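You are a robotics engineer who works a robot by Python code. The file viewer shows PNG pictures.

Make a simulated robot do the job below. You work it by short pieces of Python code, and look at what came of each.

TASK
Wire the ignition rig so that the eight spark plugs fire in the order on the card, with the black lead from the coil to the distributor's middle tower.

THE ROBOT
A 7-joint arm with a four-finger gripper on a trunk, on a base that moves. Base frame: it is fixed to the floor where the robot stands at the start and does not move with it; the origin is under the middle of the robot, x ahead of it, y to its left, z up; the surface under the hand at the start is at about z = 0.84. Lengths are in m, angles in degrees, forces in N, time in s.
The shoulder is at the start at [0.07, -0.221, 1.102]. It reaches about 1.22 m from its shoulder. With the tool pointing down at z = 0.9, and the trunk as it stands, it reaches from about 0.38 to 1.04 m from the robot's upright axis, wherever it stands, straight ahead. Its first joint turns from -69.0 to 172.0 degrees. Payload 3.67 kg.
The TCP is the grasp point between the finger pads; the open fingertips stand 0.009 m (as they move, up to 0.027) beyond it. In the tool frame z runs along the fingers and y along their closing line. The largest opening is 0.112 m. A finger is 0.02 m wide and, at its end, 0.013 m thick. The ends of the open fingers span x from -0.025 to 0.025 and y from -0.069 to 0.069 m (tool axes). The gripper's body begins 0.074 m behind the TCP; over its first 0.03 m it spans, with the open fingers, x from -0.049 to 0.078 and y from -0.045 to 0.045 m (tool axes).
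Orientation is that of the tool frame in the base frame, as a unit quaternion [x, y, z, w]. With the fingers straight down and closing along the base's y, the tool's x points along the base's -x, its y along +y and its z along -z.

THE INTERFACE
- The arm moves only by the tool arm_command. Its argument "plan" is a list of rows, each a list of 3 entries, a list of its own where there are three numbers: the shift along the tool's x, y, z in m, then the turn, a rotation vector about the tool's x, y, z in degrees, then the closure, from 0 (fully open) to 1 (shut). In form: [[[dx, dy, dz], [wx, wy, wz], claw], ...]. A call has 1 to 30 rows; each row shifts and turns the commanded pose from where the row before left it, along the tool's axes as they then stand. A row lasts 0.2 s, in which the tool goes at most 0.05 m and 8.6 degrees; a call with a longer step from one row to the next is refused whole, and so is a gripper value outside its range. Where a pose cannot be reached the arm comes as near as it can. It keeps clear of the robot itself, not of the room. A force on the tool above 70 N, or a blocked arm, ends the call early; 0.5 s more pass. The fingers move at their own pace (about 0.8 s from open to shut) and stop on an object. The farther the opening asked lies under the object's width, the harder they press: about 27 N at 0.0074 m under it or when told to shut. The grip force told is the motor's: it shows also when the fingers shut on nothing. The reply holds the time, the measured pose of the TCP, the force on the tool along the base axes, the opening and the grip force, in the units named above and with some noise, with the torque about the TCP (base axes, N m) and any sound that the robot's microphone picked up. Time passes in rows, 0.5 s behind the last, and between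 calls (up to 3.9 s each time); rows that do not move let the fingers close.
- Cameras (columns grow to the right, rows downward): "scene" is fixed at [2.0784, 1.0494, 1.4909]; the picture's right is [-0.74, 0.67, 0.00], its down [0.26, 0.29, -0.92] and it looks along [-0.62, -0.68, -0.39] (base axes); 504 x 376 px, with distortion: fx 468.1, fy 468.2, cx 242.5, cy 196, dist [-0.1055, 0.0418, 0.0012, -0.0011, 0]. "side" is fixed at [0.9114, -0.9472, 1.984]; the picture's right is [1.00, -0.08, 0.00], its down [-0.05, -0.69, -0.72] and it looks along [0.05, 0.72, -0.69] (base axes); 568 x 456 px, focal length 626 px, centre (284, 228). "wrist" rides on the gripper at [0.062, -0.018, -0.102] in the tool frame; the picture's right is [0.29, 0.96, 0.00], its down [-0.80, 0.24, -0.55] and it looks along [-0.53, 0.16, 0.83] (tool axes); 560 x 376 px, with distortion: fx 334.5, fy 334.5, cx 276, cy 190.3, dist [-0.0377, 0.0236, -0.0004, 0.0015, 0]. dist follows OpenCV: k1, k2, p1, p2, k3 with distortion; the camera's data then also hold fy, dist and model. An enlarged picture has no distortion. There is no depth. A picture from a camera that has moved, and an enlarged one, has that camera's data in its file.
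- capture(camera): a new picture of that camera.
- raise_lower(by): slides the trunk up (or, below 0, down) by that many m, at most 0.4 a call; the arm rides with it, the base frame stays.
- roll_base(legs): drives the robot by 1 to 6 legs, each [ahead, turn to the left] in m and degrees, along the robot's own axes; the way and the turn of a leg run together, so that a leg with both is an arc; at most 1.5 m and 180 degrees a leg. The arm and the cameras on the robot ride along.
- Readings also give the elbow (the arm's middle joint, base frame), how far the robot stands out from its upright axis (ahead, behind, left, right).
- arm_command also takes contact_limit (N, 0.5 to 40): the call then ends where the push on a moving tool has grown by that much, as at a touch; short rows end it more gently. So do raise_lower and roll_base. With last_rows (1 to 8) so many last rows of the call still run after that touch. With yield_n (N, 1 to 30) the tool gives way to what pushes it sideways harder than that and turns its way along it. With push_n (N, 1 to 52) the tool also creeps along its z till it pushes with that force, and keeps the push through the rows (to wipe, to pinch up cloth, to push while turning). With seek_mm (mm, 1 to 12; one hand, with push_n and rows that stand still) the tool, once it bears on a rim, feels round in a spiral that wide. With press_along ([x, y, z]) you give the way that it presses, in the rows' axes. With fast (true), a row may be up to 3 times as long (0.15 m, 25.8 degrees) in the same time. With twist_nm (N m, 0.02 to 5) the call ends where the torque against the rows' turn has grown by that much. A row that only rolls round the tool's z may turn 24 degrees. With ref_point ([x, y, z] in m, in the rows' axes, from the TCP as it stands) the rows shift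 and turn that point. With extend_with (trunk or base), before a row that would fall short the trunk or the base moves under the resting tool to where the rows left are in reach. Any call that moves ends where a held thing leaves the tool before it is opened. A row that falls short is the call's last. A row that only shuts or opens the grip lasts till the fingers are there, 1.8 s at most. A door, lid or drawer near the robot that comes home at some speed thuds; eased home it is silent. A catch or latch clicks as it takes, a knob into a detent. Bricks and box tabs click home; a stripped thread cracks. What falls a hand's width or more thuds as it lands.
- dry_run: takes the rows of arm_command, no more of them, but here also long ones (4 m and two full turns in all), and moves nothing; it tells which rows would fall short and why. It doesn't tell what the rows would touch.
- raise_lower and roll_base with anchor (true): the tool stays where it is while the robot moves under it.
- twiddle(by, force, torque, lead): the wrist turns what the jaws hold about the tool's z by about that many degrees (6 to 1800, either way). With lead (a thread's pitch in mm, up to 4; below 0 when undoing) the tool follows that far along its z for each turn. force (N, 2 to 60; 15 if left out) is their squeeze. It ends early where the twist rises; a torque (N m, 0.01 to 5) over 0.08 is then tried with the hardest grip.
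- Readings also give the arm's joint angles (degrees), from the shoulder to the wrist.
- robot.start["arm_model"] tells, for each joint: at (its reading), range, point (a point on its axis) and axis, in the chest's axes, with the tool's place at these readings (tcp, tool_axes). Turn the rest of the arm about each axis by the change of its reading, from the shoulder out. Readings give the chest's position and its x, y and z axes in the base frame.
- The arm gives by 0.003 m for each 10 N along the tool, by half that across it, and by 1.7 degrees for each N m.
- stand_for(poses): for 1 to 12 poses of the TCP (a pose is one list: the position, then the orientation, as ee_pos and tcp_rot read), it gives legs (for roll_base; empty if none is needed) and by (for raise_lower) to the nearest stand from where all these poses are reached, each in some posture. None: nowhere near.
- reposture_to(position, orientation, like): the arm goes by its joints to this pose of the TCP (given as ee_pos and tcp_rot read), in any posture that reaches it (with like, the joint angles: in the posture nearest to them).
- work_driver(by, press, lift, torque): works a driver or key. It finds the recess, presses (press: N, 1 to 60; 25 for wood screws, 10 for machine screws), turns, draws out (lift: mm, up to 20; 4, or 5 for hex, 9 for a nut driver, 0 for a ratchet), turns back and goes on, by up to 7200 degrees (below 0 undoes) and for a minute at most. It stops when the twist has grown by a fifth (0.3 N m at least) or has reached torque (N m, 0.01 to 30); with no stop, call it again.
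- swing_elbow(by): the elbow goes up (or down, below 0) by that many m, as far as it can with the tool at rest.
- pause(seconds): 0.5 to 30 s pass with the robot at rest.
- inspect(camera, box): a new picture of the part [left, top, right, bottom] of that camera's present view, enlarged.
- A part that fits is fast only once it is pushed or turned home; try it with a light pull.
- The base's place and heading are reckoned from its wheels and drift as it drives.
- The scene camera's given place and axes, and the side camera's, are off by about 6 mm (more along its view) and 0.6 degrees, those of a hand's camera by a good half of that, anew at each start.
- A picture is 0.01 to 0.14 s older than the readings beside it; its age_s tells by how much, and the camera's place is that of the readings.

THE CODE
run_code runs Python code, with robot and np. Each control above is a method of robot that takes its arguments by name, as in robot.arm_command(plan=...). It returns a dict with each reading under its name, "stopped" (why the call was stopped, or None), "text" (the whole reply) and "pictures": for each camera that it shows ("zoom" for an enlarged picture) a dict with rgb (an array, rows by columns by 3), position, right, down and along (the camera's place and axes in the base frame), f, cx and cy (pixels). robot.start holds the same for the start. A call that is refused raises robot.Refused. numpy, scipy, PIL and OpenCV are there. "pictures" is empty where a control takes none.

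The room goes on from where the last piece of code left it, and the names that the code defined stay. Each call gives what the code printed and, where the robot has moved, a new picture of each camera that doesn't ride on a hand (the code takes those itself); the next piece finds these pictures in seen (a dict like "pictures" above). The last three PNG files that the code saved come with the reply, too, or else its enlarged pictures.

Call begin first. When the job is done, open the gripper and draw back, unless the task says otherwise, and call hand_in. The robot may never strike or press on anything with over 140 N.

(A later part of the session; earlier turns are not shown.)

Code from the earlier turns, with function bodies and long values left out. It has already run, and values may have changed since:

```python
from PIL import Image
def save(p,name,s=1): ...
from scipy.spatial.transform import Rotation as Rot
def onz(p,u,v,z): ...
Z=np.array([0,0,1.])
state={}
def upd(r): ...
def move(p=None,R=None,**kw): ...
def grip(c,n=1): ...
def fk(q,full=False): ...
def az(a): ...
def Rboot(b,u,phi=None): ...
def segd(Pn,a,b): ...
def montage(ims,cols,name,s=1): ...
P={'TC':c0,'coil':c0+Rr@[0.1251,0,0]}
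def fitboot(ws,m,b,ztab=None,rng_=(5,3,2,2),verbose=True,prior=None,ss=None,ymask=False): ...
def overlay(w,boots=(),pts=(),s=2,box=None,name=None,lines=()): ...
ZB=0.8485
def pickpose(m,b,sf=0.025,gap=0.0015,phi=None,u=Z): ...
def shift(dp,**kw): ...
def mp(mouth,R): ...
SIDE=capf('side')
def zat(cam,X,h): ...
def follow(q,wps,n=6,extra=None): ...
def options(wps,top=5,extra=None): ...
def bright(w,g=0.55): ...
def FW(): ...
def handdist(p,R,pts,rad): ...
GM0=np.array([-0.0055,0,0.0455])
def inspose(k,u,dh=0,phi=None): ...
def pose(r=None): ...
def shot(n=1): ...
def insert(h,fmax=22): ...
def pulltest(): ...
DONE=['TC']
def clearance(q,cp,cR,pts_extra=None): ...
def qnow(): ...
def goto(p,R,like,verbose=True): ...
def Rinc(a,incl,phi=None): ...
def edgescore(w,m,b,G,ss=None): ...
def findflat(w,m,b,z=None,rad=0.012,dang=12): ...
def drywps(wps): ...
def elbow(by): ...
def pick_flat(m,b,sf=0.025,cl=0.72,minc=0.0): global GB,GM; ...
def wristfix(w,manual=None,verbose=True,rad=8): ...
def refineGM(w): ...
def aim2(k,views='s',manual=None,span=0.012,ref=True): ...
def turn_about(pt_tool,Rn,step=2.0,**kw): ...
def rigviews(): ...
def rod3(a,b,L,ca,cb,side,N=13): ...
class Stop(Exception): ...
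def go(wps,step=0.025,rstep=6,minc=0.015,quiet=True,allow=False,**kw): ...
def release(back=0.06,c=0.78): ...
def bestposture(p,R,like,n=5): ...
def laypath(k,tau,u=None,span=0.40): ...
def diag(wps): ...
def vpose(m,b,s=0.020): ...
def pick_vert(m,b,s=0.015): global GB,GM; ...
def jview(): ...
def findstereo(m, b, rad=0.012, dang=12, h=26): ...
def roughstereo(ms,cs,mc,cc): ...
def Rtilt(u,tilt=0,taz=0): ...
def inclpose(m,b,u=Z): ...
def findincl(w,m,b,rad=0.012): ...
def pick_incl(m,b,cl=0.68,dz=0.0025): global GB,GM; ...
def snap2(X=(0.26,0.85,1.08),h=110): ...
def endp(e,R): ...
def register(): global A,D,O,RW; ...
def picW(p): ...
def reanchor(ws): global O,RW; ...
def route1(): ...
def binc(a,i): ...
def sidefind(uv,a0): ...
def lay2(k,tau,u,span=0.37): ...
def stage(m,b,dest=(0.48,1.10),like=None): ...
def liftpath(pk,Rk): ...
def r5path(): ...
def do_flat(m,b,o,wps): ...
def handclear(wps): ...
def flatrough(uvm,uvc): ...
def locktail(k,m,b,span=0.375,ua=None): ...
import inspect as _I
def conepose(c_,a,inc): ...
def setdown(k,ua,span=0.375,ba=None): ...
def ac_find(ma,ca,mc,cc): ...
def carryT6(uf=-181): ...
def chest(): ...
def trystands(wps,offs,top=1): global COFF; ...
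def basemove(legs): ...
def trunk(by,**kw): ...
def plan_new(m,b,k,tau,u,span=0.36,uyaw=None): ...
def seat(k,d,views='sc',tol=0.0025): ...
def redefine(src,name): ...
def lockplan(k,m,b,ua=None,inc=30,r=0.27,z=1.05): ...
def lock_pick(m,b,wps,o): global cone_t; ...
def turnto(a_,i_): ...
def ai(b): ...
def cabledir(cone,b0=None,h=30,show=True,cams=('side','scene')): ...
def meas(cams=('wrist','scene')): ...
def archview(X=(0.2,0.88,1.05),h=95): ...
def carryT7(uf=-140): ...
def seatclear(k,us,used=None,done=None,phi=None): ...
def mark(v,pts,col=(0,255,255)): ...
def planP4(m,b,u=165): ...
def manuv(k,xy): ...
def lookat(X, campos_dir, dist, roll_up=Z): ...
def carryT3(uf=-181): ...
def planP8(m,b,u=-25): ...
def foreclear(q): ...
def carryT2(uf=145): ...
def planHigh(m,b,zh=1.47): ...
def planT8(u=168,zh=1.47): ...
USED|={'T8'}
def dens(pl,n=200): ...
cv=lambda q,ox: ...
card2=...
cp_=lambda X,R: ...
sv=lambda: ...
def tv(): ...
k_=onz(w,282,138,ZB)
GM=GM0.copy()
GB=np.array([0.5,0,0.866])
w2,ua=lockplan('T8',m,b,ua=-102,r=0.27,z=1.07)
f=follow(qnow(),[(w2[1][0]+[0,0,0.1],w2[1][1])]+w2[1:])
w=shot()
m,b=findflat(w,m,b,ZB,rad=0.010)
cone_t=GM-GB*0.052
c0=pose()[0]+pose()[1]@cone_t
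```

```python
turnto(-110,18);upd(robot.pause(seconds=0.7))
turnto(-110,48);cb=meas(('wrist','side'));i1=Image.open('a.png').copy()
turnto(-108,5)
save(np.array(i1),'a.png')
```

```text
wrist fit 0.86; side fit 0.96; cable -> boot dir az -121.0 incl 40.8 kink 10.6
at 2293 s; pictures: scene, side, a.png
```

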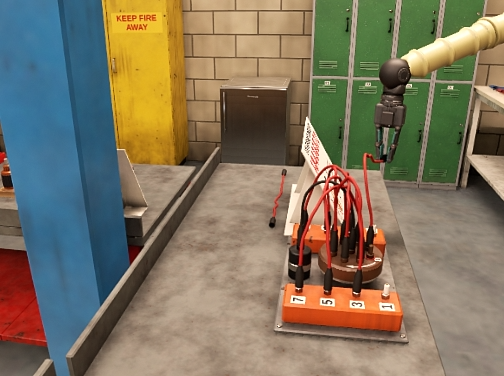

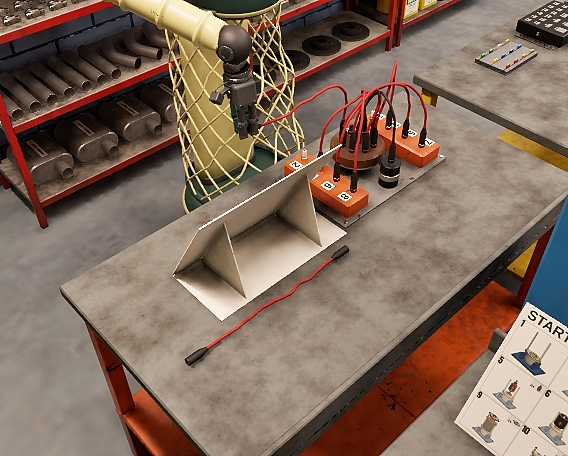

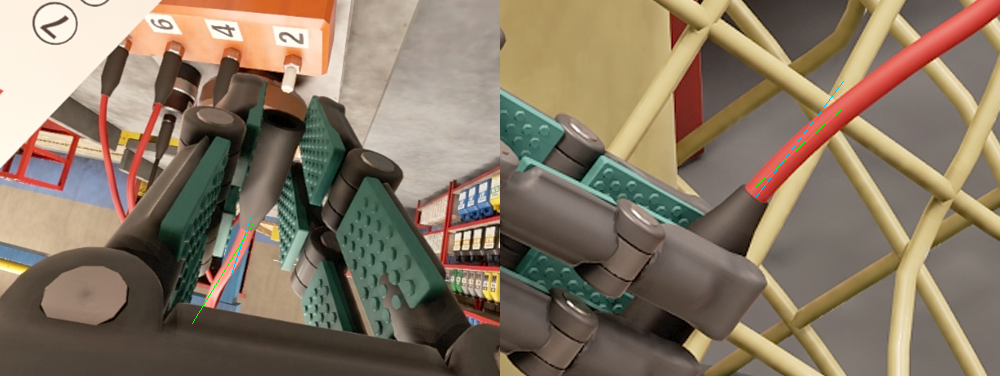

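```python
mg,T=setdown('T8',-100,0.35,-110)
def wriststereo(mg,ba):
    grip(0.45)
    p,R=pose();go([(p+az(ba)*0.045+[0,0,-0.03],R)],step=0.012,contact_limit=3);wa=shot()
    Rb=Rot.from_rotvec(az(ba)*np.radians(35)).as_matrix()@R;Xc=mg+[0,0,0.015]
    pb=Xc+Rb@R.T@(pose()[0]-Xc);assert handdist(pb,Rb,card2,0)>0.05
    p1=pose()[0]
    go([(pb,Rb)],step=0.012,rstep=3,contact_limit=3);wb=shot()
    go([(p1+[0,0,0.03],R)],step=0.012,rstep=3,contact_limit=3)
    best=(-9,);mA=np.array([mg[0],mg[1],0.8475])
    o=np.arange(-0.02,0.0201,0.0015);G=np.array(np.meshgrid(o,o,[0.0])).reshape(3,-1).T
    for a_ in np.arange(ba-20,ba+21,4):
        for i_ in range(20,60,4):
            bb=binc(a_,i_);sc=edgescore(wa,mA,bb,G)+edgescore(wb,mA,bb,G)
            if sc.max()>best[0]: best=(sc.max(),mA+G[sc.argmax()],bb)
    m,b=fitboot([wa,wb],best[1],best[2],rng_=(2.5,2),verbose=False);print(best[0],m,ai(b))
    montage([overlay(bright(wa,0.8),[(m,b)],s=2,box=[150,60,400,260]),overlay(bright(wb,0.8),[(m,b)],s=2,box=[150,60,400,260])],2,'a.png');return m,b
m,b=wriststereo(mg,-110)
```

```text
clear 0.058 t 2302.1 p [0.0658 0.5287 0.8802] e [-0.2  0.2 -0.2] F [-0.5  0.9  0.8] open 0.0182 q [108, 61, 33, 94, -83, -49, -44]  
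t 2304.3 p [0.0657 0.5289 0.8678] e [-0.3  0.4  0. ] F [0.5 0.3 0.1] open 0.0182 q [107, 60, 33, 94, -82, -48, -45]  stopped in row 9: the force on the tool changed by as much as was asked; the commanded pose now lies on the row's line, as far along as the tool got
clear 0.073 t 2310.0 p [0.0653 0.5284 0.9185] e [-0.5 -0.  -0.2] F [-0.7  0.1  0.2] open 0.0288 q [113, 63, 32, 97, -82, -52, -45]  
clear 0.111 t 2311.3 p [0.0656 0.5304 0.9999] e [-0.1  1.6  0.9] F [-0.2 -0.6  0.5] open 0.0288 q [122, 66, 32, 100, -81, -60, -45]  
clear 0.108 t 2315.8 p [0.0515 0.486  0.9698] e [ 0.8 -0.4  0.7] F [-1.   0.2  0.1] open 0.0616 q [120, 68, 32, 97, -82, -59, -49]  
clear 0.141 t 2319.3 p [-0.0048  0.5064  0.9508] e [ 0.7 -0.4  0.4] F [ 0.  -0.4 -0.3] open 0.0616 q [124, 87, 26, 120, -144, -48, -12]  
clear 0.125 t 2323.6 p [0.049  0.4875 0.9989] e [-1.3  0.8 -0.2] F [-1.4 -0.6 -0.4] open 0.0616 q [124, 69, 30, 99, -82, -62, -50]  
0.755668352692219 [0.0674 0.5193 0.8471] (np.float64(-107.09965534663584), np.float64(42.1020788087626))
at 2324 s; pictures: scene, side, a.png
```

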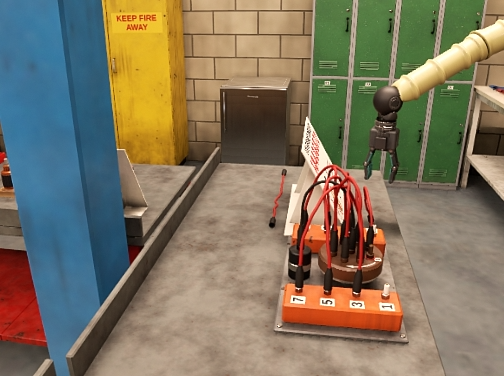

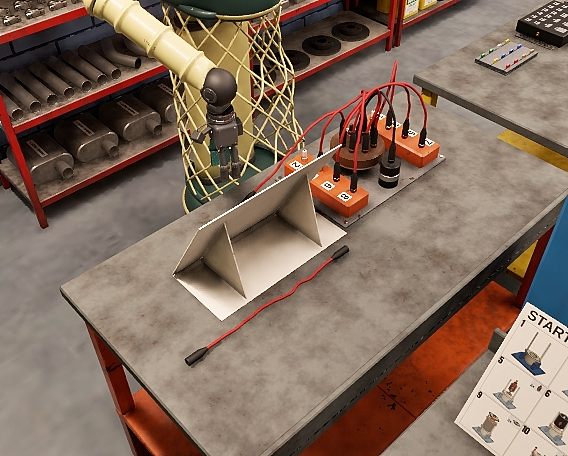

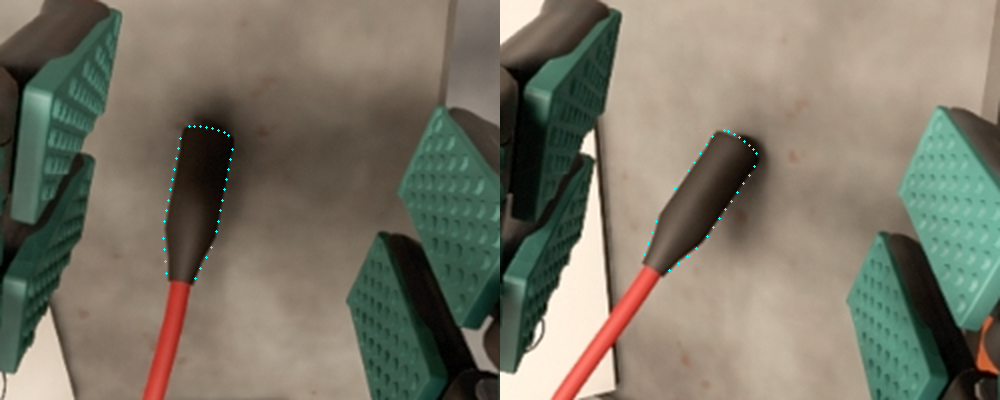

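```python
m[2]=0.8447;GM=GM0.copy();GB=np.array([0.5,0,0.866])
pk,Rk=inclpose(m+[0,0,0.0025],b)
seatclear('P2',range(-180,-89,15))
def carryP2(uf=-135):
    return [mp([0.063,0.55,0.94],Rinc(-108,55)),mp([0.065,0.63,0.99],Rtilt(-115,15,-105)),mp([0.085,0.70,0.985],Rtilt(uf+5,4,-105)),mp(P['P2']+Z*0.032,Rtilt(uf)),inspose('P2',uf)]
w3=[(pk-0.06*Rk[:,2]+[0,-0.02,0.05],Rk),(pk-0.06*Rk[:,2],Rk),(pk,Rk)]+carryP2()
f=follow(qnow(),w3);print(f[:2]);print(np.array(f[2]).astype(int));ok=drywps(w3)
print([round(float(handdist(p_,R_,card2,0)),3) for p_,R_ in w3])
if ok:
    grip(0.68);go(w3[:1],step=0.012,rstep=3,contact_limit=3)
    w=pick_incl(m,b)
```

```text
P2 boots,cones,posts,arches,card
   -180 [46.5, 49.0, 127.0, 51.9, 114.9]
   -165 [43.5, 46.0, 133.1, 48.8, 112.0]
   -150 [37.6, 40.1, 138.1, 42.9, 111.0]
   -135 [32.2, 34.8, 141.9, 37.6, 107.2]
   -120 [28.7, 31.3, 147.1, 34.1, 98.0]
   -105 [27.9, 26.2, 153.1, 28.9, 87.8]
   -90 [23.0, 19.2, 151.7, 21.9, 78.9]
(np.float64(0.058498453543381596), np.float64(29.33177341400618))
[[121  55  27 100 -89 -66 -37]
 [116  53  28  99 -90 -62 -33]
 [110  52  28  95 -92 -58 -33]
 [121  62  30 102 -85 -60 -41]
 [124  71  35 109 -79 -52 -38]
 [121  70  35 114 -84 -37 -16]
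 [118  67  35 115 -89 -30  -5]
 [112  64  34 112 -93 -24  -3]]
dry: 8 every row is in reach
[0.096, 0.071, 0.046, 0.101, 0.131, 0.121, 0.116, 0.09]
clear 0.105 t 2326.6 p [0.0776 0.5258 0.999 ] e [1.7 0.3 0.7] F [ 0.6 -0.1 -0.7] open 0.0358 q [120, 55, 28, 99, -90, -67, -37]  
clear 0.087 t 2327.7 p [0.0748 0.5453 0.9598] e [-0.6 -0.1 -0.3] F [ 0.4 -0.  -0.4] open 0.0358 q [116, 53, 29, 99, -90, -64, -34]  
incl boot [0.0679 0.5187 0.8472] az -106.9 score 0.45
clear 0.069 t 2330.6 p [0.0724 0.5348 0.9205] e [-0.3  0.2  0.5] F [0.5 0.2 0.5] open 0.0358 q [112, 53, 28, 97, -92, -60, -34]  
incl boot [0.0674 0.5191 0.8472] az -107.2 score 0.45
clear 0.061 t 2332.2 p [0.0722 0.5285 0.8987] e [ 1.2 -1.1 -1.3] F [-0.1 -0.7 -0.4] open 0.0358 q [110, 52, 28, 96, -92, -59, -34]  
incl boot [0.068  0.519  0.8472] az -106.7 score 0.44
clear 0.059 t 2333.5 p [0.0707 0.528  0.8904] e [ 0.2  0.5 -0.7] F [-1.1  0.  -0.1] open 0.0358 q [110, 52, 28, 95, -92, -58, -34]  
incl boot [0.0683 0.5189 0.8472] az -106.5 score 0.45
GM [-0.005   0.      0.0445] GB [0.5002 0.     0.8659] open 0.0183
in-hand shift along, side mm -0.8 -0.6 score 0.7
at 2336 s; pictures: scene, side, a.png
```

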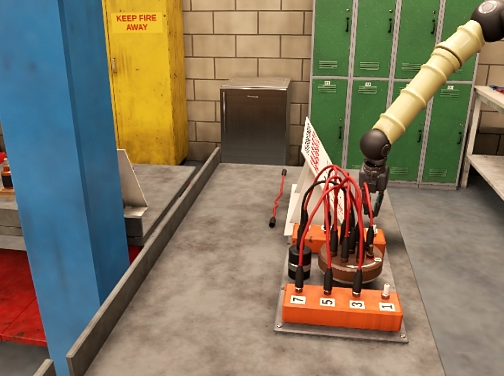

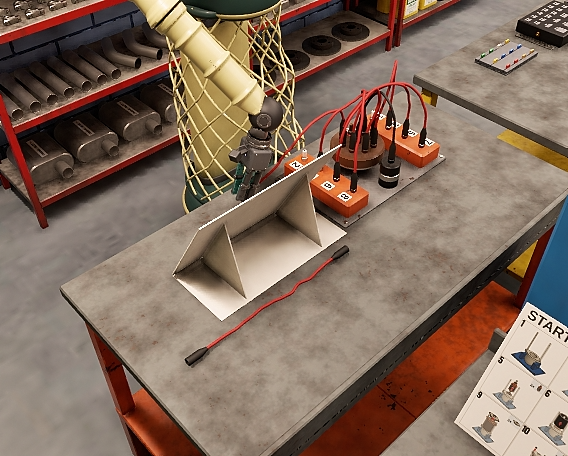

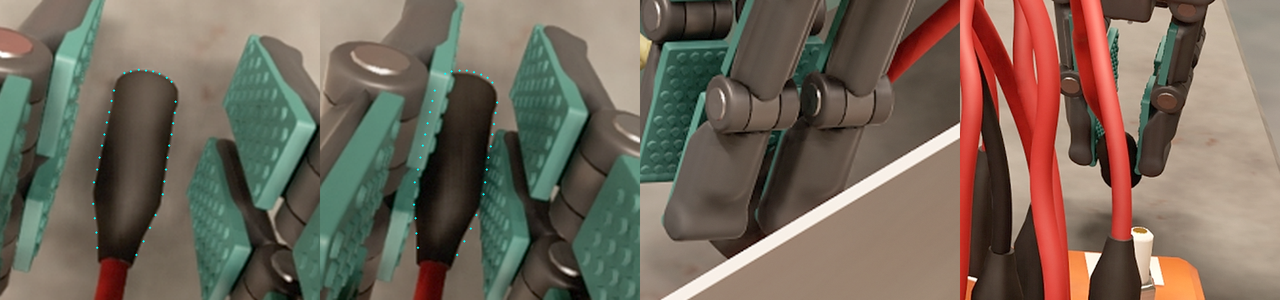

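```python
cw=carryP2()
go(cw[:4],step=0.008,rstep=3,contact_limit=3)
save(snap2((0.11,0.79,1.04),90),'b.png')
d=aim2('P2','sc',span=0.008);print(d)
```

```text
clear 0.121 t 2348.9 p [0.0757 0.7117 1.0011] e [-0.2  0.1 -0.1] F [-0.2 -0.9 -0.7] open 0.0183 q [117, 67, 36, 115, -90, -30, -5]  
wrist fix mm [ 3.2 -3.7 -1. ] {'P2': [-0.0, -0.0]}
in-hand shift along, side mm -1.2 -0.8 score 0.75
wrist-only mm [ 3.7 -4.3 32.1] | joint [ 2.8 -3.8 31.7] adj [ 0.   1.  -0.5] score 0.7
[ 0.0028 -0.0038  0.0317]
at 2349 s; pictures: scene, side, b.png, a.png
```

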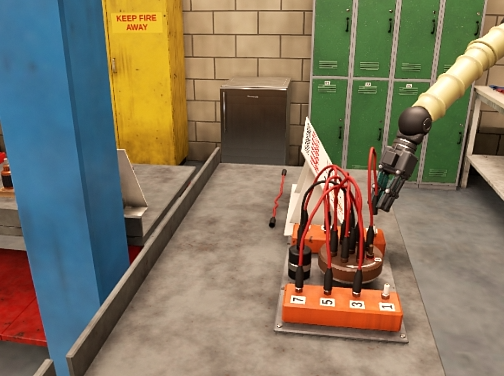

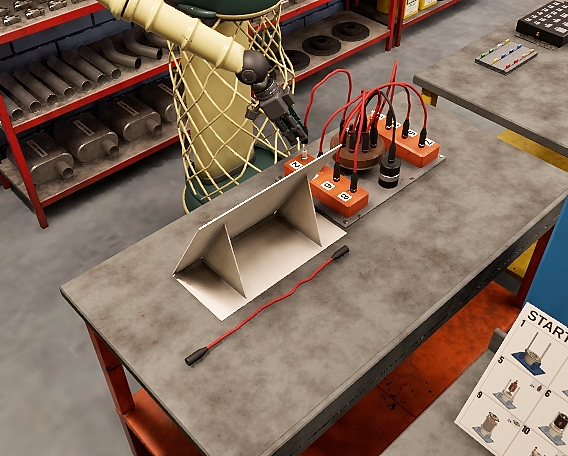

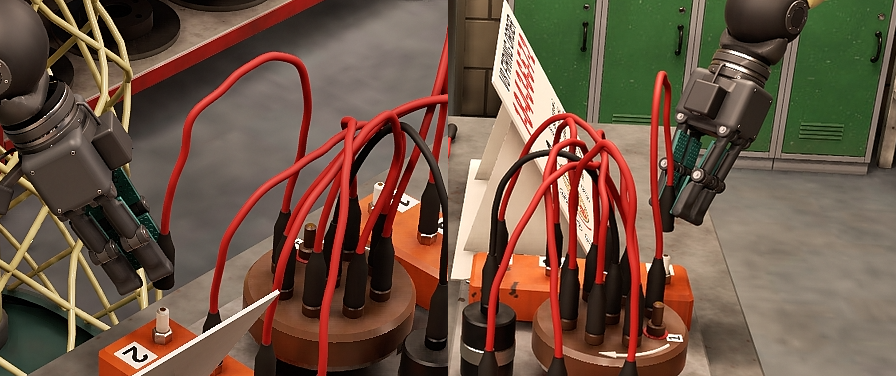

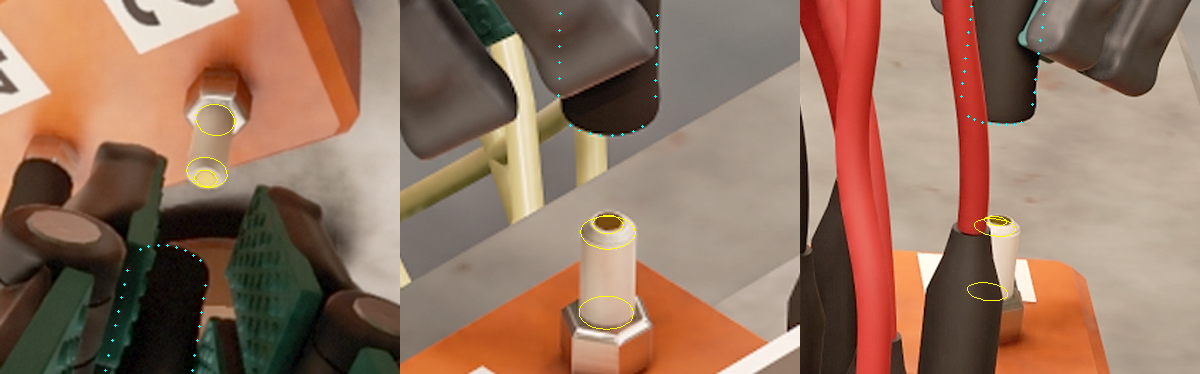

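```python
r=shift([-0.0033,0.0041,0],step=0.003,contact_limit=3,quiet=True)
r=shift([0,0,0.009-d[2]],step=0.004,contact_limit=3,quiet=True);print(r['stopped'],FW())
d=aim2('P2','sc',span=0.005);print(d)
```

```text
None [ 0.8912  0.3096 -0.4   ]
no tips
in-hand shift along, side mm -1.2 -0.8 score 0.72
wrist-only mm [ 0.2 -0.1  9.5] | joint [-0.8  1.2  8.1] adj [ 1.   1.5 -1. ] score 0.73
[-0.0008  0.0012  0.0081]
at 2352 s; pictures: scene, side, a.png
```

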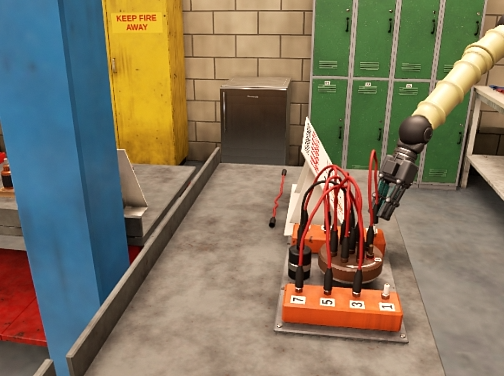

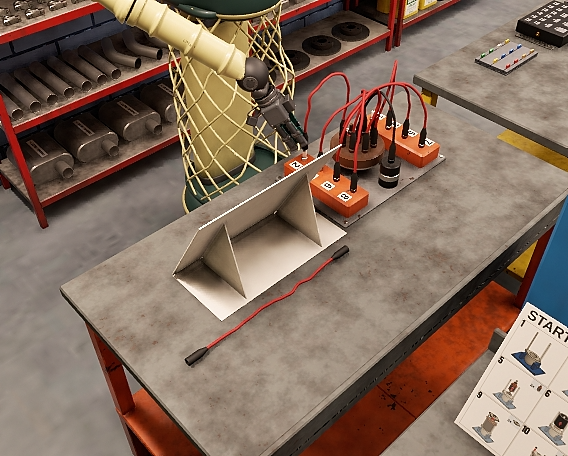

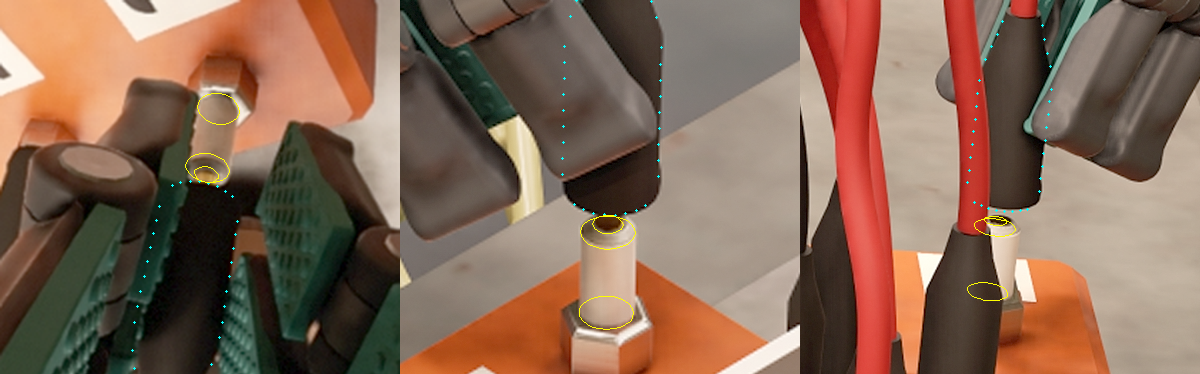

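```python
shift([0.0,-0.0004,0],quiet=True)
ok=insert(d[2])
if ok: print('holds',pulltest())
save(snap2((0.11,0.79,1.02),85),'b.png')
```

```text
entry mouth [0.0919 0.7331 0.9304] F [-0.1  0.3  1.6] open 0.0183  
heard snap
6:-1,1,0 7:-0,1,0 8:-0,2,3 10:-0,2,3 13:-0,2,2 14:-0,2,4 16:-0,2,4 16:-0,1,6 16:-1,1,8 19:1,1,10 20:-0,2,11 23:-0,2,11 SNAP
pull [(-0.0, 3.3), (-0.0, -0.5), (-0.0, -2.2), (-0.0, -2.5), (-0.0, -2.8), (-0.0, -3.9)]
holds True
at 2368 s; pictures: scene, side, b.png
```

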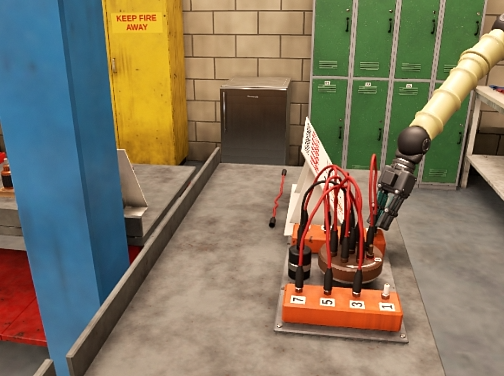

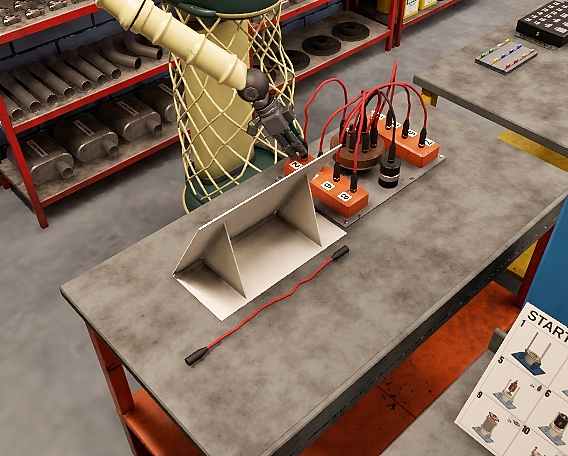

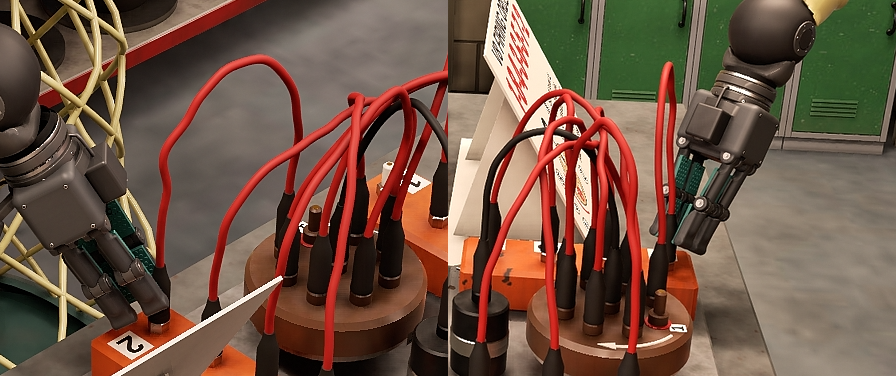

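```python
release(0.075,0.76);USED|={'P2'};DONE.append('T8')
p,R=pose();wp=[(p+[-0.03,-0.03,0.06],R),(p+[-0.02,-0.02,0.30],Rboot(-Z,az(-135),10))]
handclear(wp);assert drywps(wp);go(wp,step=0.012,contact_limit=3)
archview((0.17,0.85,1.04),100)
m,b=sidefind((345,247),90);print(m,b)
print('base plate rear',onz(SIDE,346,234,0.84),onz(SIDE,222,320,0.84))
GM=GM0.copy();GB=np.array([0.5,0,0.866])
def vpose2(m,b,roll,pitch=0,s=0.018):
    R=Rboot(b,Z,90);Rr=Rot.from_rotvec(b*np.radians(roll)).as_matrix()@Rot.from_rotvec(np.cross(Z,b)*np.radians(pitch)).as_matrix();R2=Rr@R
    c_=m-b*s;return c_-R2@np.array([0,0,0.027-0.008]),R2
for roll,pitch in ((0,0),(10,0),(20,0),(0,15),(10,15)):
    pk,Rk=vpose2(m,b,roll,pitch);md=np.array([0.47,1.13,ZB]);pd,Rd=vpose2(md,az(90),roll,pitch)
    wp=[(pk+[0.08,0.05,0.42],Rk),(pk+[0.02,0,0.06],Rk),(pk,Rk),(pk+[0.05,0.03,0.04],Rk),(pd+[0,-0.1,0.04],Rd),(pd,Rd)]
    print(roll,pitch,Rk[:,2].round(2));res=trystands(wp,[(0.25,0,0),(0.30,0,0)],2)
```

```text
open mouth [0.0918 0.7329 0.9144] F [-0.2  0.4 -0.6] open 0.0264  
back mouth [0.0642 0.7063 0.9766] F [-0.1 -0.1  0.8] open 0.0264  
hand to arches mm [20, 58]
dry: 3 every row is in reach
clear 0.299 t 2386.0 p [0.0241 0.6676 1.3152] e [-1.5 -0.6  0.3] F [ 0.6 -0.5 -0.3] open 0.0264 q [145, 70, 46, 115, -70, -81, -7]  
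flat boot [0.3862 0.5939 0.846 ] az 90.2 score 0.33
[0.3862 0.5939 0.8485] [-0.0031  1.      0.    ]
base plate rear [0.3441 0.6375 0.84  ] [0.336 0.217 0.84 ]
0 0 [-0.  0. -1.]
(0.25, 0, 0) [(0.002, 25, [136, 42, 30, 82, 127, 73, -73]), (0.005, 22, [138, 39, 25, 82, -49, -71, 104])]
(0.3, 0, 0) [(0.006, 26, [141, 45, 27, 91, 125, 72, -70]), (0.01, 23, [143, 42, 22, 91, -51, -69, 107])]
10 0 [-0.17 -0.   -0.98]
(0.25, 0, 0) [(0.021, 25, [131, 38, 32, 75, 132, 84, -77]), (0.019, 27, [128, 42, 40, 75, -55, -88, 106])]
(0.3, 0, 0) [(0.021, 30, [131, 47, 41, 84, -58, -88, 111]), (0.021, 30, [132, 47, 40, 84, 123, 87, -70])]
20 0 [-0.34 -0.   -0.94]
(0.25, 0, 0) [(0.021, 23, [126, 35, 32, 67, 135, 94, -80]), (0.021, 22, [127, 34, 30, 67, -43, -94, 99])]
(0.3, 0, 0) [(0.021, 25, [132, 38, 30, 77, 134, 92, -77]), (0.021, 23, [134, 35, 24, 77, -41, -89, 100])]
0 15 [ 0.   -0.26 -0.97]
(0.25, 0, 0) [(-0.001, 22, [134, 40, 34, 86, 112, 78, -64]), (0.004, 20, [137, 36, 27, 86, -63, -74, 114])]
(0.3, 0, 0) [(0.004, 24, [139, 43, 31, 94, 111, 78, -60]), (0.011, 20, [143, 37, 22, 94, 118, 71, -63])]
10 15 [-0.17 -0.26 -0.95]
(0.25, 0, 0) [(0.02, 22, [129, 38, 38, 78, 115, 89, -69]), (0.02, 22, [128, 38, 39, 78, -65, -89, 111])]
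(0.3, 0, 0) [(0.021, 24, [132, 43, 40, 87, -69, -91, 116]), (0.021, 24, [134, 41, 35, 87, 114, 88, -65])]
at 2386 s; pictures: scene, side, b.png
```

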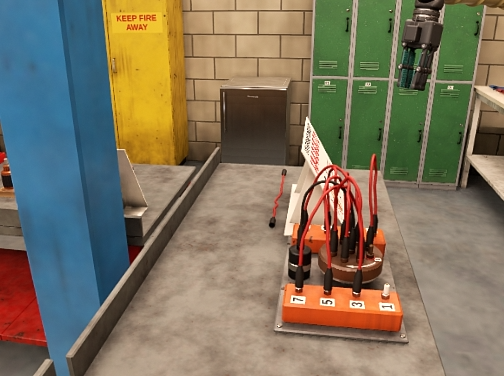

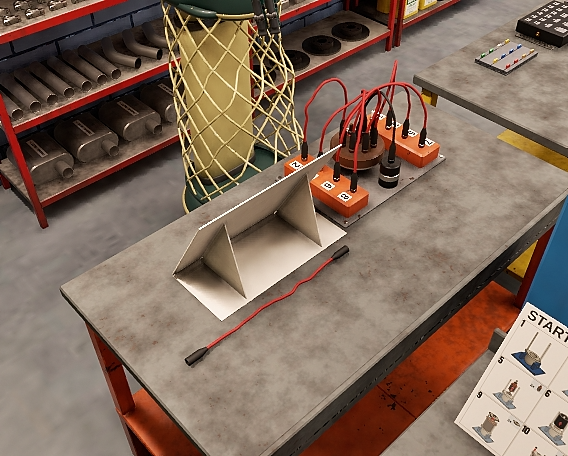

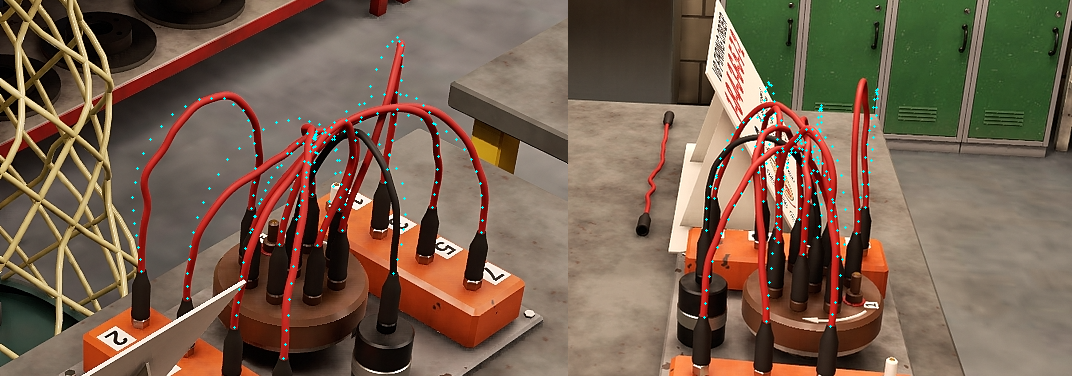

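```python
basemove([[0.25,0]])
ROLL=12
pk,Rk=vpose2(m,b,ROLL);md=np.array([0.48,1.20,ZB]);pd,Rd=vpose2(md,az(90),0)
wp=[(pk+[0.10,0.06,0.42],Rk),(pk+[0.05,0,0.15],Rk),(pk+[0.012,0,0.05],Rk),(pk,Rk),(pk+[0.07,0.03,0.04],Rk),(pd+[0,-0.1,0.04],Rd),(pd,Rd)]
op=options(wp,0)
def wristclear(q):
    cp,cR=chest();p,R,pts,axs=fk(q,True);pts=pts@cR.T+cp;return round(float(segd(card2,pts[3],pts[5])-0.05),3),round(float(segd(card2,pts[5],cR@p+cp-0.08*(cR@R)[:,2])-0.055),3)
for o in op[:12]: print(round(o[0],3),round(o[1]),o[2].round(0),o[3][2],foreclear(o[3][2]),wristclear(o[3][2]))
```

```text
None [-0.353  1.074  1.362]
t 2388.5 p [0.2768 0.6637 1.3159] e [0. 0. 0.] F [-0.8 -0.   0.2] open 0.0264 q [145, 70, 46, 115, -70, -81, -7]  
0.02 23 [123.  40.  45.  70. 125.  91. -74.] [ 99.  47.  38.  78. 114.  60. -73.] (0.017, 0.179, array([0.08, 0.48, 1.39])) (0.018, 0.082)
0.021 21 [125.  38.  40.  70. -52. -89. 104.] [101.  45.  34.  78. -62. -57. 106.] (0.024, 0.179, array([0.09, 0.49, 1.41])) (0.026, 0.084)
0.014 23 [119.  42.  54.  70. 119.  95. -72.] [ 95.  50.  47.  78. 108.  64. -71.] (0.015, 0.18, array([0.06, 0.47, 1.37])) (0.016, 0.084)
0.021 18 [128.  35.  33.  70. 133.  87. -78.] [104.  42.  28.  78. 123.  54. -76.] (0.037, 0.182, array([0.1 , 0.51, 1.43])) (0.038, 0.087)
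0.021 15 [130.  33.  27.  70. -42. -84.  99.] [105.  39.  22.  78. -51. -51. 101.] (0.03, 0.176, array([0.12, 0.53, 1.44])) (0.032, 0.083)
0.009 20 [116.  44.  60.  70. -65. -98. 109.] [ 92.  52.  53.  78. -75. -67. 110.] (0.011, 0.182, array([0.05, 0.45, 1.35])) (0.012, 0.083)
0.005 18 [113.  45.  65.  70. 112. 100. -70.] [ 89.  53.  58.  78. 102.  69. -70.] (0.006, 0.179, array([0.05, 0.45, 1.34])) (0.006, 0.084)
0.021 9 [133.  25.  14.  70. 151.  79. -88.] [108.  32.  11.  78. 144.  46. -87.] (0.044, 0.177, array([0.14, 0.58, 1.47])) (0.046, 0.085)
0.021 7 [134.  23.  10.  70. -26. -78.  90.] [108.  30.   8.  78. -32. -44.  90.] (0.041, 0.173, array([0.15, 0.59, 1.47])) (0.043, 0.083)
0.021 3 [132.   4. -19.  70.   7. -75.  70.] [107.  13. -14.  78.   9. -41.  64.] (0.051, 0.153, array([0.2 , 0.72, 1.48])) (0.054, 0.084)
0.021 3 [129.  -3. -30.  70.  21. -77.  61.] [105.   6. -23.  78.  27. -43.  53.] (0.056, 0.142, array([0.22, 0.78, 1.46])) (0.058, 0.086)
0.021 3 [134.  13.  -6.  70.  -8. -75.  79.] [109.  20.  -5.  78. -10. -41.  76.] (0.056, 0.168, array([0.18, 0.66, 1.49])) (0.058, 0.086)
at 2388 s; pictures: scene, side
```

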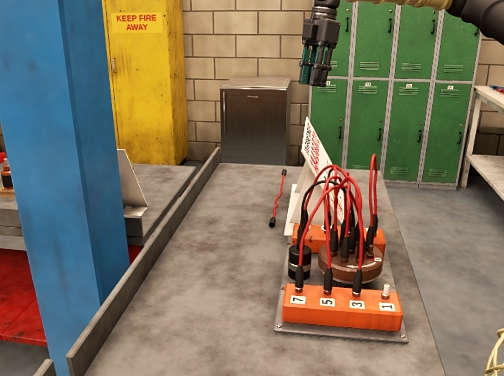

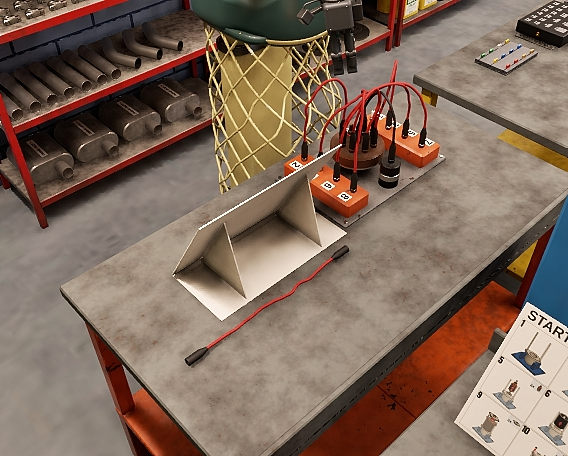

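```python
grip(0.74)
goto(*wp[0],op[8][2]);go([wp[1]],step=0.02,contact_limit=4);print(foreclear(qnow()))
go([wp[2]],step=0.01,contact_limit=3);print(foreclear(qnow()))
w=shot();m,b=findflat(w,m,b,ZB,rad=0.014)
montage([overlay(bright(w,0.8),[(m,b)],s=1),zat('scene',(0.36,0.6,1.03),90)['rgb']],2,'a.png')
```

```text
joint path clearance 0.11 zmin 1.259 q [134.  23.  10.  70. -26. -78.  90.]
t 2393.2 p [0.4905 0.6367 1.2871] e [0.3 0.7 0. ] F [-0.2  0.   0.5] open 0.0297 q [134, 22, 9, 70, -24, -78, 90]  
clear 0.102 t 2404.9 p [0.4399 0.5749 1.0163] e [-0.3 -0.8 -0.6] F [-0.5 -0.4 -0.2] open 0.0297 q [120, 28, 6, 77, -28, -56, 88]  
(0.168, 0.258, array([0.13, 0.6 , 1.56]))
clear 0.045 t 2409.8 p [0.4032 0.5756 0.9181] e [ 0.8 -0.2  0.8] F [-0.1  0.3 -0.5] open 0.0297 q [113, 29, 6, 80, -30, -47, 90]  
(0.081, 0.198, array([0.15, 0.6 , 1.51]))
flat boot [0.3803 0.5987 0.8485] az 89.7 score 0.35
Traceback (most recent call last):
  File "code240", line 6, in <module>
    montage([overlay(bright(w,0.8),[(m,b)],s=1),zat('scene',(0.36,0.6,1.03),90)['rgb']],2,'a.png')
    ~~~~~~~^^^^^^^^^^^^^^^^^^^^^^^^^^^^^^^^^^^^^^^^^^^^^^^^^^^^^^^^^^^^^^^^^^^^^^^^^^^^^^^^^^^^^^^
  File "code16", line 12, in montage
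    for k,i in enumerate(ims): M[k//cols*h:k//cols*h+h,k%cols*w_:k%cols*w_+w_]=i
                               ~^^^^^^^^^^^^^^^^^^^^^^^^^^^^^^^^^^^^^^^^^^^^^^
ValueError: could not broadcast input array from shape (376,504,3) into shape (376,560,3)
at 2410 s; pictures: scene, side, 2733_zoom.png
```

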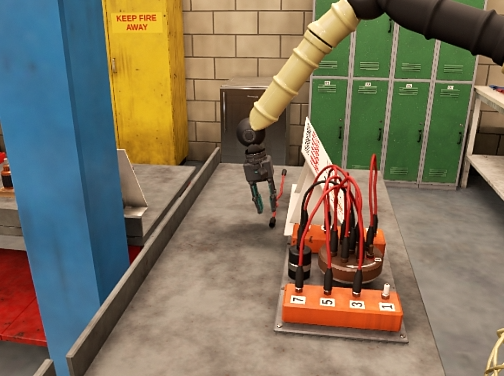

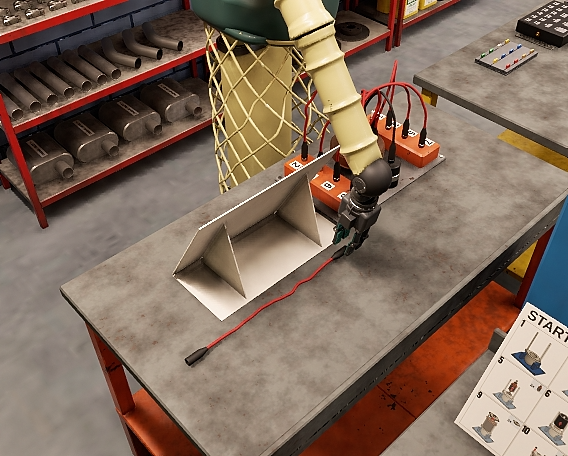

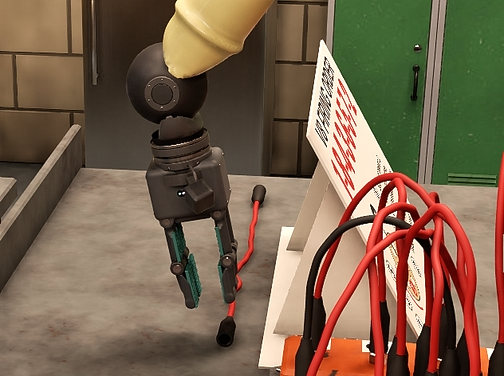

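```python
p,R=vpose2(m,b,ROLL);go([(p-R[:,2]*0.022,R)],step=0.008,contact_limit=3,minc=0.008)
w=shot();m,b=findflat(w,m,b,ZB,rad=0.008);im0=overlay(bright(w,0.8),[(m,b)],s=1)
p,R=vpose2(m,b,ROLL);move(p+[0.0005,0,0.011],R,quiet=True,step=0.006,check=False)
r=move(p+[0.0005,0,-0.004],R,step=0.002,contact_limit=2.5,quiet=True,check=False);assert r['stopped']
print('above nominal',pose()[0][2]-p[2],foreclear(qnow()));shift([0,0,0.0008],quiet=True)
p,R=pose();GM=R.T@(m-p);GB=R.T@b;print(GM,GB)
grip(1.0,2);print('open',state['r']['opening'])
go([(pose()[0]+[0.02,0.01,0.025],pose()[1])],step=0.008,contact_limit=3,minc=0.005)
w=shot();save(np.hstack([im0,bright(w,0.8)['rgb']]),'a.png')
```

```text
clear 0.028 t 2412.2 p [0.3877 0.5812 0.888 ] e [-0.8  0.5 -0.5] F [-0.5  0.7  0.3] open 0.0297 q [111, 29, 6, 81, -30, -44, 90]  
flat boot [0.3807 0.5985 0.8485] az 89.1 score 0.42
t 2414.8 p [0.3853 0.5806 0.8716] e [ 0.3  0.1 -0. ] F [-0.4  0.1 -0.9] open 0.0297 q [110, 28, 6, 80, -29, -44, 90]  stopped in row 5: the force on the tool changed by as much as was asked; the commanded pose now lies on the row's line, as far along as the tool got
above nominal 0.004526105697541194 (0.045, 0.172, array([0.16, 0.6 , 1.48]))
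[0.0179 0.0005 0.0243] [ 1.     -0.0001  0.0002]
open 0.0192
clear 0.049 t 2417.8 p [0.4058 0.5909 0.8968] e [ 0.7  0.3 -0.5] F [-0.7 -0.9  0. ] open 0.0192 q [111, 27, 6, 79, -28, -46, 90]
at 2418 s; pictures: scene, side, a.png
```

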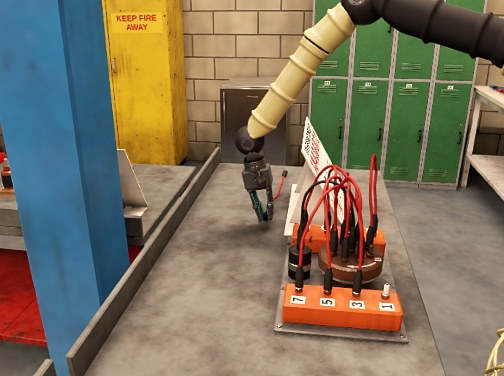

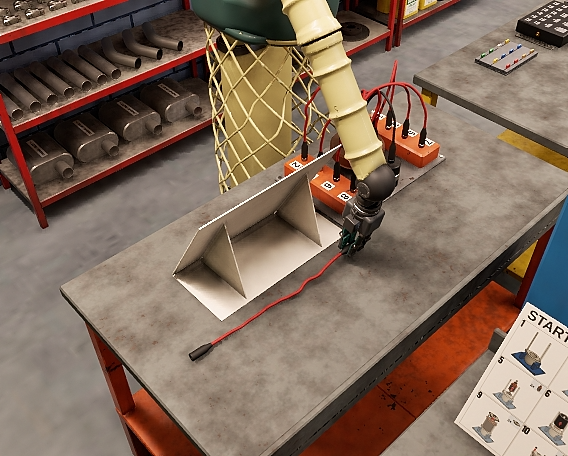

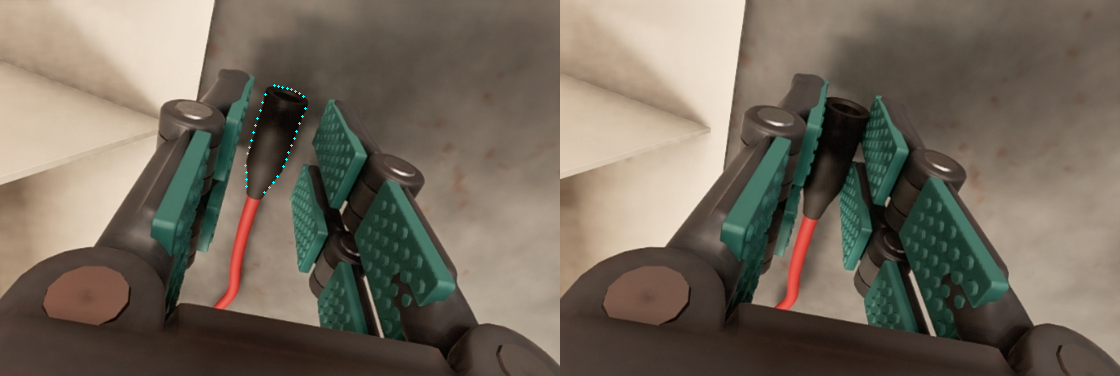

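```python
R0=Rboot(az(90),Z,90);md=np.array([0.49,1.21,ZB])
go([mp([0.47,0.66,0.885],pose()[1]),mp([0.50,0.80,0.885],R0),mp(md+[0,-0.1,0.035],R0),mp(md+[0,0,0.008],R0)],step=0.015,contact_limit=4)
r=shift([0,0,-0.015],step=0.002,contact_limit=2.5,quiet=True);shift([0,0,0.001],quiet=True)
grip(0.72,2);go([(pose()[0]+[0,0,0.04],pose()[1])],step=0.01,contact_limit=3)
go([(pose()[0]+[-0.02,0,0.3],pose()[1])],step=0.03)
```

```text
clear 0.18 t 2446.3 p [0.4892 1.1914 0.8797] e [-0.2 -0.6 -0.9] F [ 0.4  0.7 -0.3] open 0.0192 q [103, -16, 19, 65, -23, -41, 127]  
t 2447.9 p [0.4892 1.1914 0.8732] e [-0.2 -0.6  0. ] F [0.5 0.4 0.6] open 0.0192 q [103, -16, 18, 64, -22, -41, 126]  stopped in row 5: the force on the tool changed by as much as was asked; the commanded pose now lies on the row's line, as far along as the tool got
clear 0.2 t 2451.0 p [0.4881 1.1915 0.9142] e [-1.1 -0.4  0. ] F [ 0.1 -0.5 -0.5] open 0.0311 q [107, -16, 19, 67, -21, -42, 126]  
clear 0.369 t 2454.4 p [0.4673 1.1946 1.2157] e [-1.4  2.2  1.2] F [-0.1  0.8 -0.1] open 0.0311 q [131, -11, 28, 77, -17, -56, 125]
at 2454 s; pictures: scene, side
```

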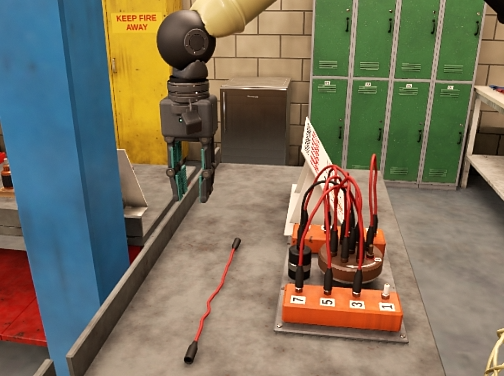

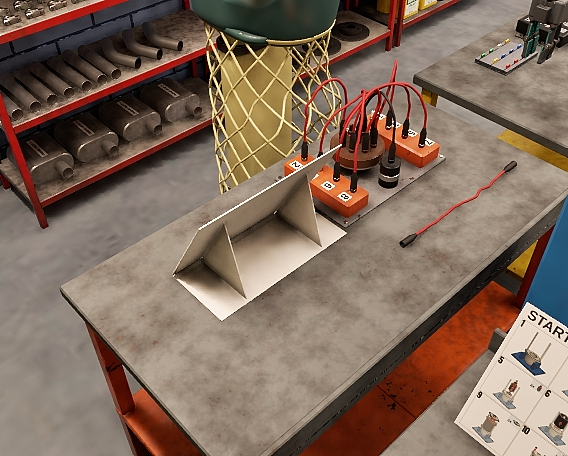

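```python
m,b=flatrough((401,245),(416,235));print(m,b)
GM=GM0.copy();GB=np.array([0.5,0,0.866])
def planLiftT1(m,b):
    pk,Rk=pickpose(m,b);a0=ai(b)[0];M=np.array([0.43,0.98,1.30])
    return [(pk+[0,0,0.42],Rk),(pk,Rk),(pk-b*0.05+Z*0.15,Rk),(pk-b*0.14+Z*0.3,Rk),(pk-b*0.17+Z*0.46,Rk),mp(M,Rinc(a0,45)),mp(M,Rtilt(-90)),mp([0.30,1.04,1.31],Rtilt(-90))]
def planT1(u=-190):
    return [mp([0.05,1.05,1.30],Rtilt(-90)),mp([0.045,1.055,1.2],Rtilt(-95)),mp([0.045,1.055,1.095],Rtilt(-100)),mp([0.045,1.02,1.04],Rtilt(-125)),mp([0.06,0.94,1.005],Rtilt(-175)),mp(P['T1']+az(170)*0.025+Z*0.035,Rtilt(u)),mp(P['T1']+Z*0.03,Rtilt(u)),inspose('T1',u)]
wA=planLiftT1(m,b);op=options(wA,4);wB=planT1()
COFF=np.array([-0.25,0,0])
try:
    for o in op[:4]:
        f=follow(o[3][-1],wB);print(None if f is None else (f[:2],f[2][-1]))
finally: COFF=np.zeros(3)
handclear(wB)
cb=cabledir(m-b*0.052-[0,0,0.0025],b)
```

```text
flat boot [0.4771 0.7074 0.846 ] az -91.8 score 0.35
[0.4771 0.7074 0.8485] [-0.0312 -0.9995  0.    ]
0.077 16 [132.   8.  20.  87. 103.  89. 136.] -> [133.  42.  57. 113. 138.  53. 139.]
0.081 14 [134.  -0.  10.  87. -68. -80. -47.] -> [141.  38.  46. 113. -32. -48. -49.]
0.077 15 [132.   8.  21.  87. -78. -90. -44.] -> [132.  43.  58. 113. -43. -54. -40.]
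0.082 13 [135.  -2.   9.  87. 114.  79. 133.] -> [142.  37.  44. 113. 149.  48. 129.]
None
((np.float64(0.11410809817559843), np.float64(10.863686478337662)), array([127., -12.,   2., 120.,  12.,  23.,   9.]))
((np.float64(0.11408392732760096), np.float64(3.0)), array([127., -20.,  -4., 120.,  -5.,  22.,  32.]))
None
hand to arches mm [122, 118, 85, 83, 72, 21, 6, 6]
side fit 0.97; scene fit 1.00; cable -> boot dir az -89.8 incl -6.0 kink 6.4
at 2454 s; pictures: a.png
```

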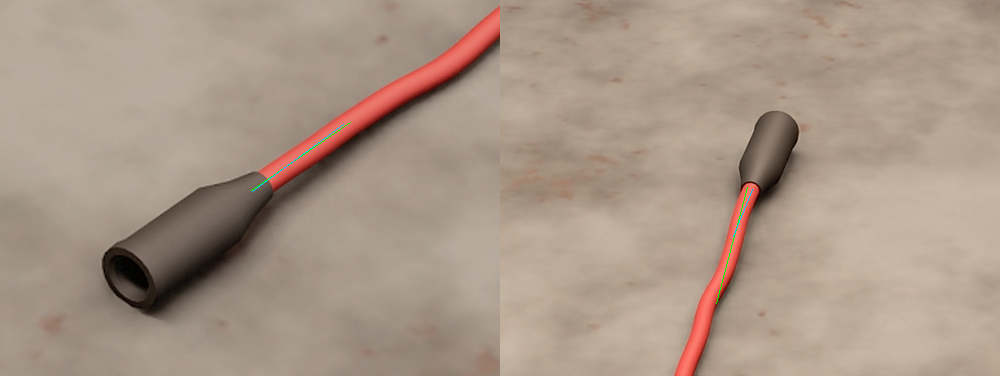

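```python
do_flat(m,b,op[1],wA)
i0=np.array(Image.open('a.png'));save(i0,'b.png')
wA=planLiftT1(m,b)
go(wA[2:],step=0.02,rstep=4,contact_limit=4);upd(robot.pause(seconds=1.5))
save(snap2((0.3,1.08,1.12),160),'a.png')
```

```text
joint path clearance 0.217 zmin 1.214 q [134.  -0.  10.  87. -68. -80. -47.]
t 2460.1 p [0.4794 0.744  1.2958] e [1.2 0.7 0.1] F [-0.5  0.4  0.6] open 0.0311 q [135, -2, 8, 87, -66, -78, -47]  
clear 0.112 t 2463.9 p [0.4781 0.7435 0.9371] e [-0.1  0.2  1.2] F [ 0.4  0.3 -0.6] open 0.0311 q [104, -5, 4, 76, -70, -69, -30]  
dry: 12 every row is in reach
flat boot [0.4702 0.7111 0.8485] az -93.0 score 0.43
clear 0.092 t 2466.5 p [0.4729 0.7465 0.8955] e [ 0.7 -0.3 -0.1] F [0.  0.5 0.1] open 0.0311 q [100, -6, 3, 73, -69, -69, -29]  
flat boot [0.4702 0.7111 0.8485] az -93.3 score 0.43
clear 0.088 t 2467.8 p [0.4745 0.7477 0.8841] e [ 1.8  0.6 -0.4] F [ 0.1  0.2 -0.1] open 0.0311 q [99, -6, 4, 71, -70, -70, -29]  
flat boot [0.4706 0.7104 0.8485] az -93.4 score 0.42
t 2470.8 p [0.4714 0.7456 0.8757] e [-1.3 -0.6  0. ] F [-0.5  0.2 -0.9] open 0.0311 q [98, -6, 3, 71, -70, -69, -28]  stopped in row 6: the force on the tool changed by as much as was asked; the commanded pose now lies on the row's line, as far along as the tool got
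flat boot [0.4716 0.7117 0.8497] az -93.7 score 0.41
corner z 0.8417 F 1.7 in tool [-0.0063 -0.001   0.0435]
GM [-0.0056  0.      0.0447] open 0.0183
clear 0.355 t 2511.1 p [0.3009 1.0135 1.3462] e [0.7 0.5 0.3] F [-0.2 -0.7 -0.2] open 0.0183 q [143, 36, 43, 113, -29, -47, -52]
at 2513 s; pictures: scene, side, b.png, a.png
```

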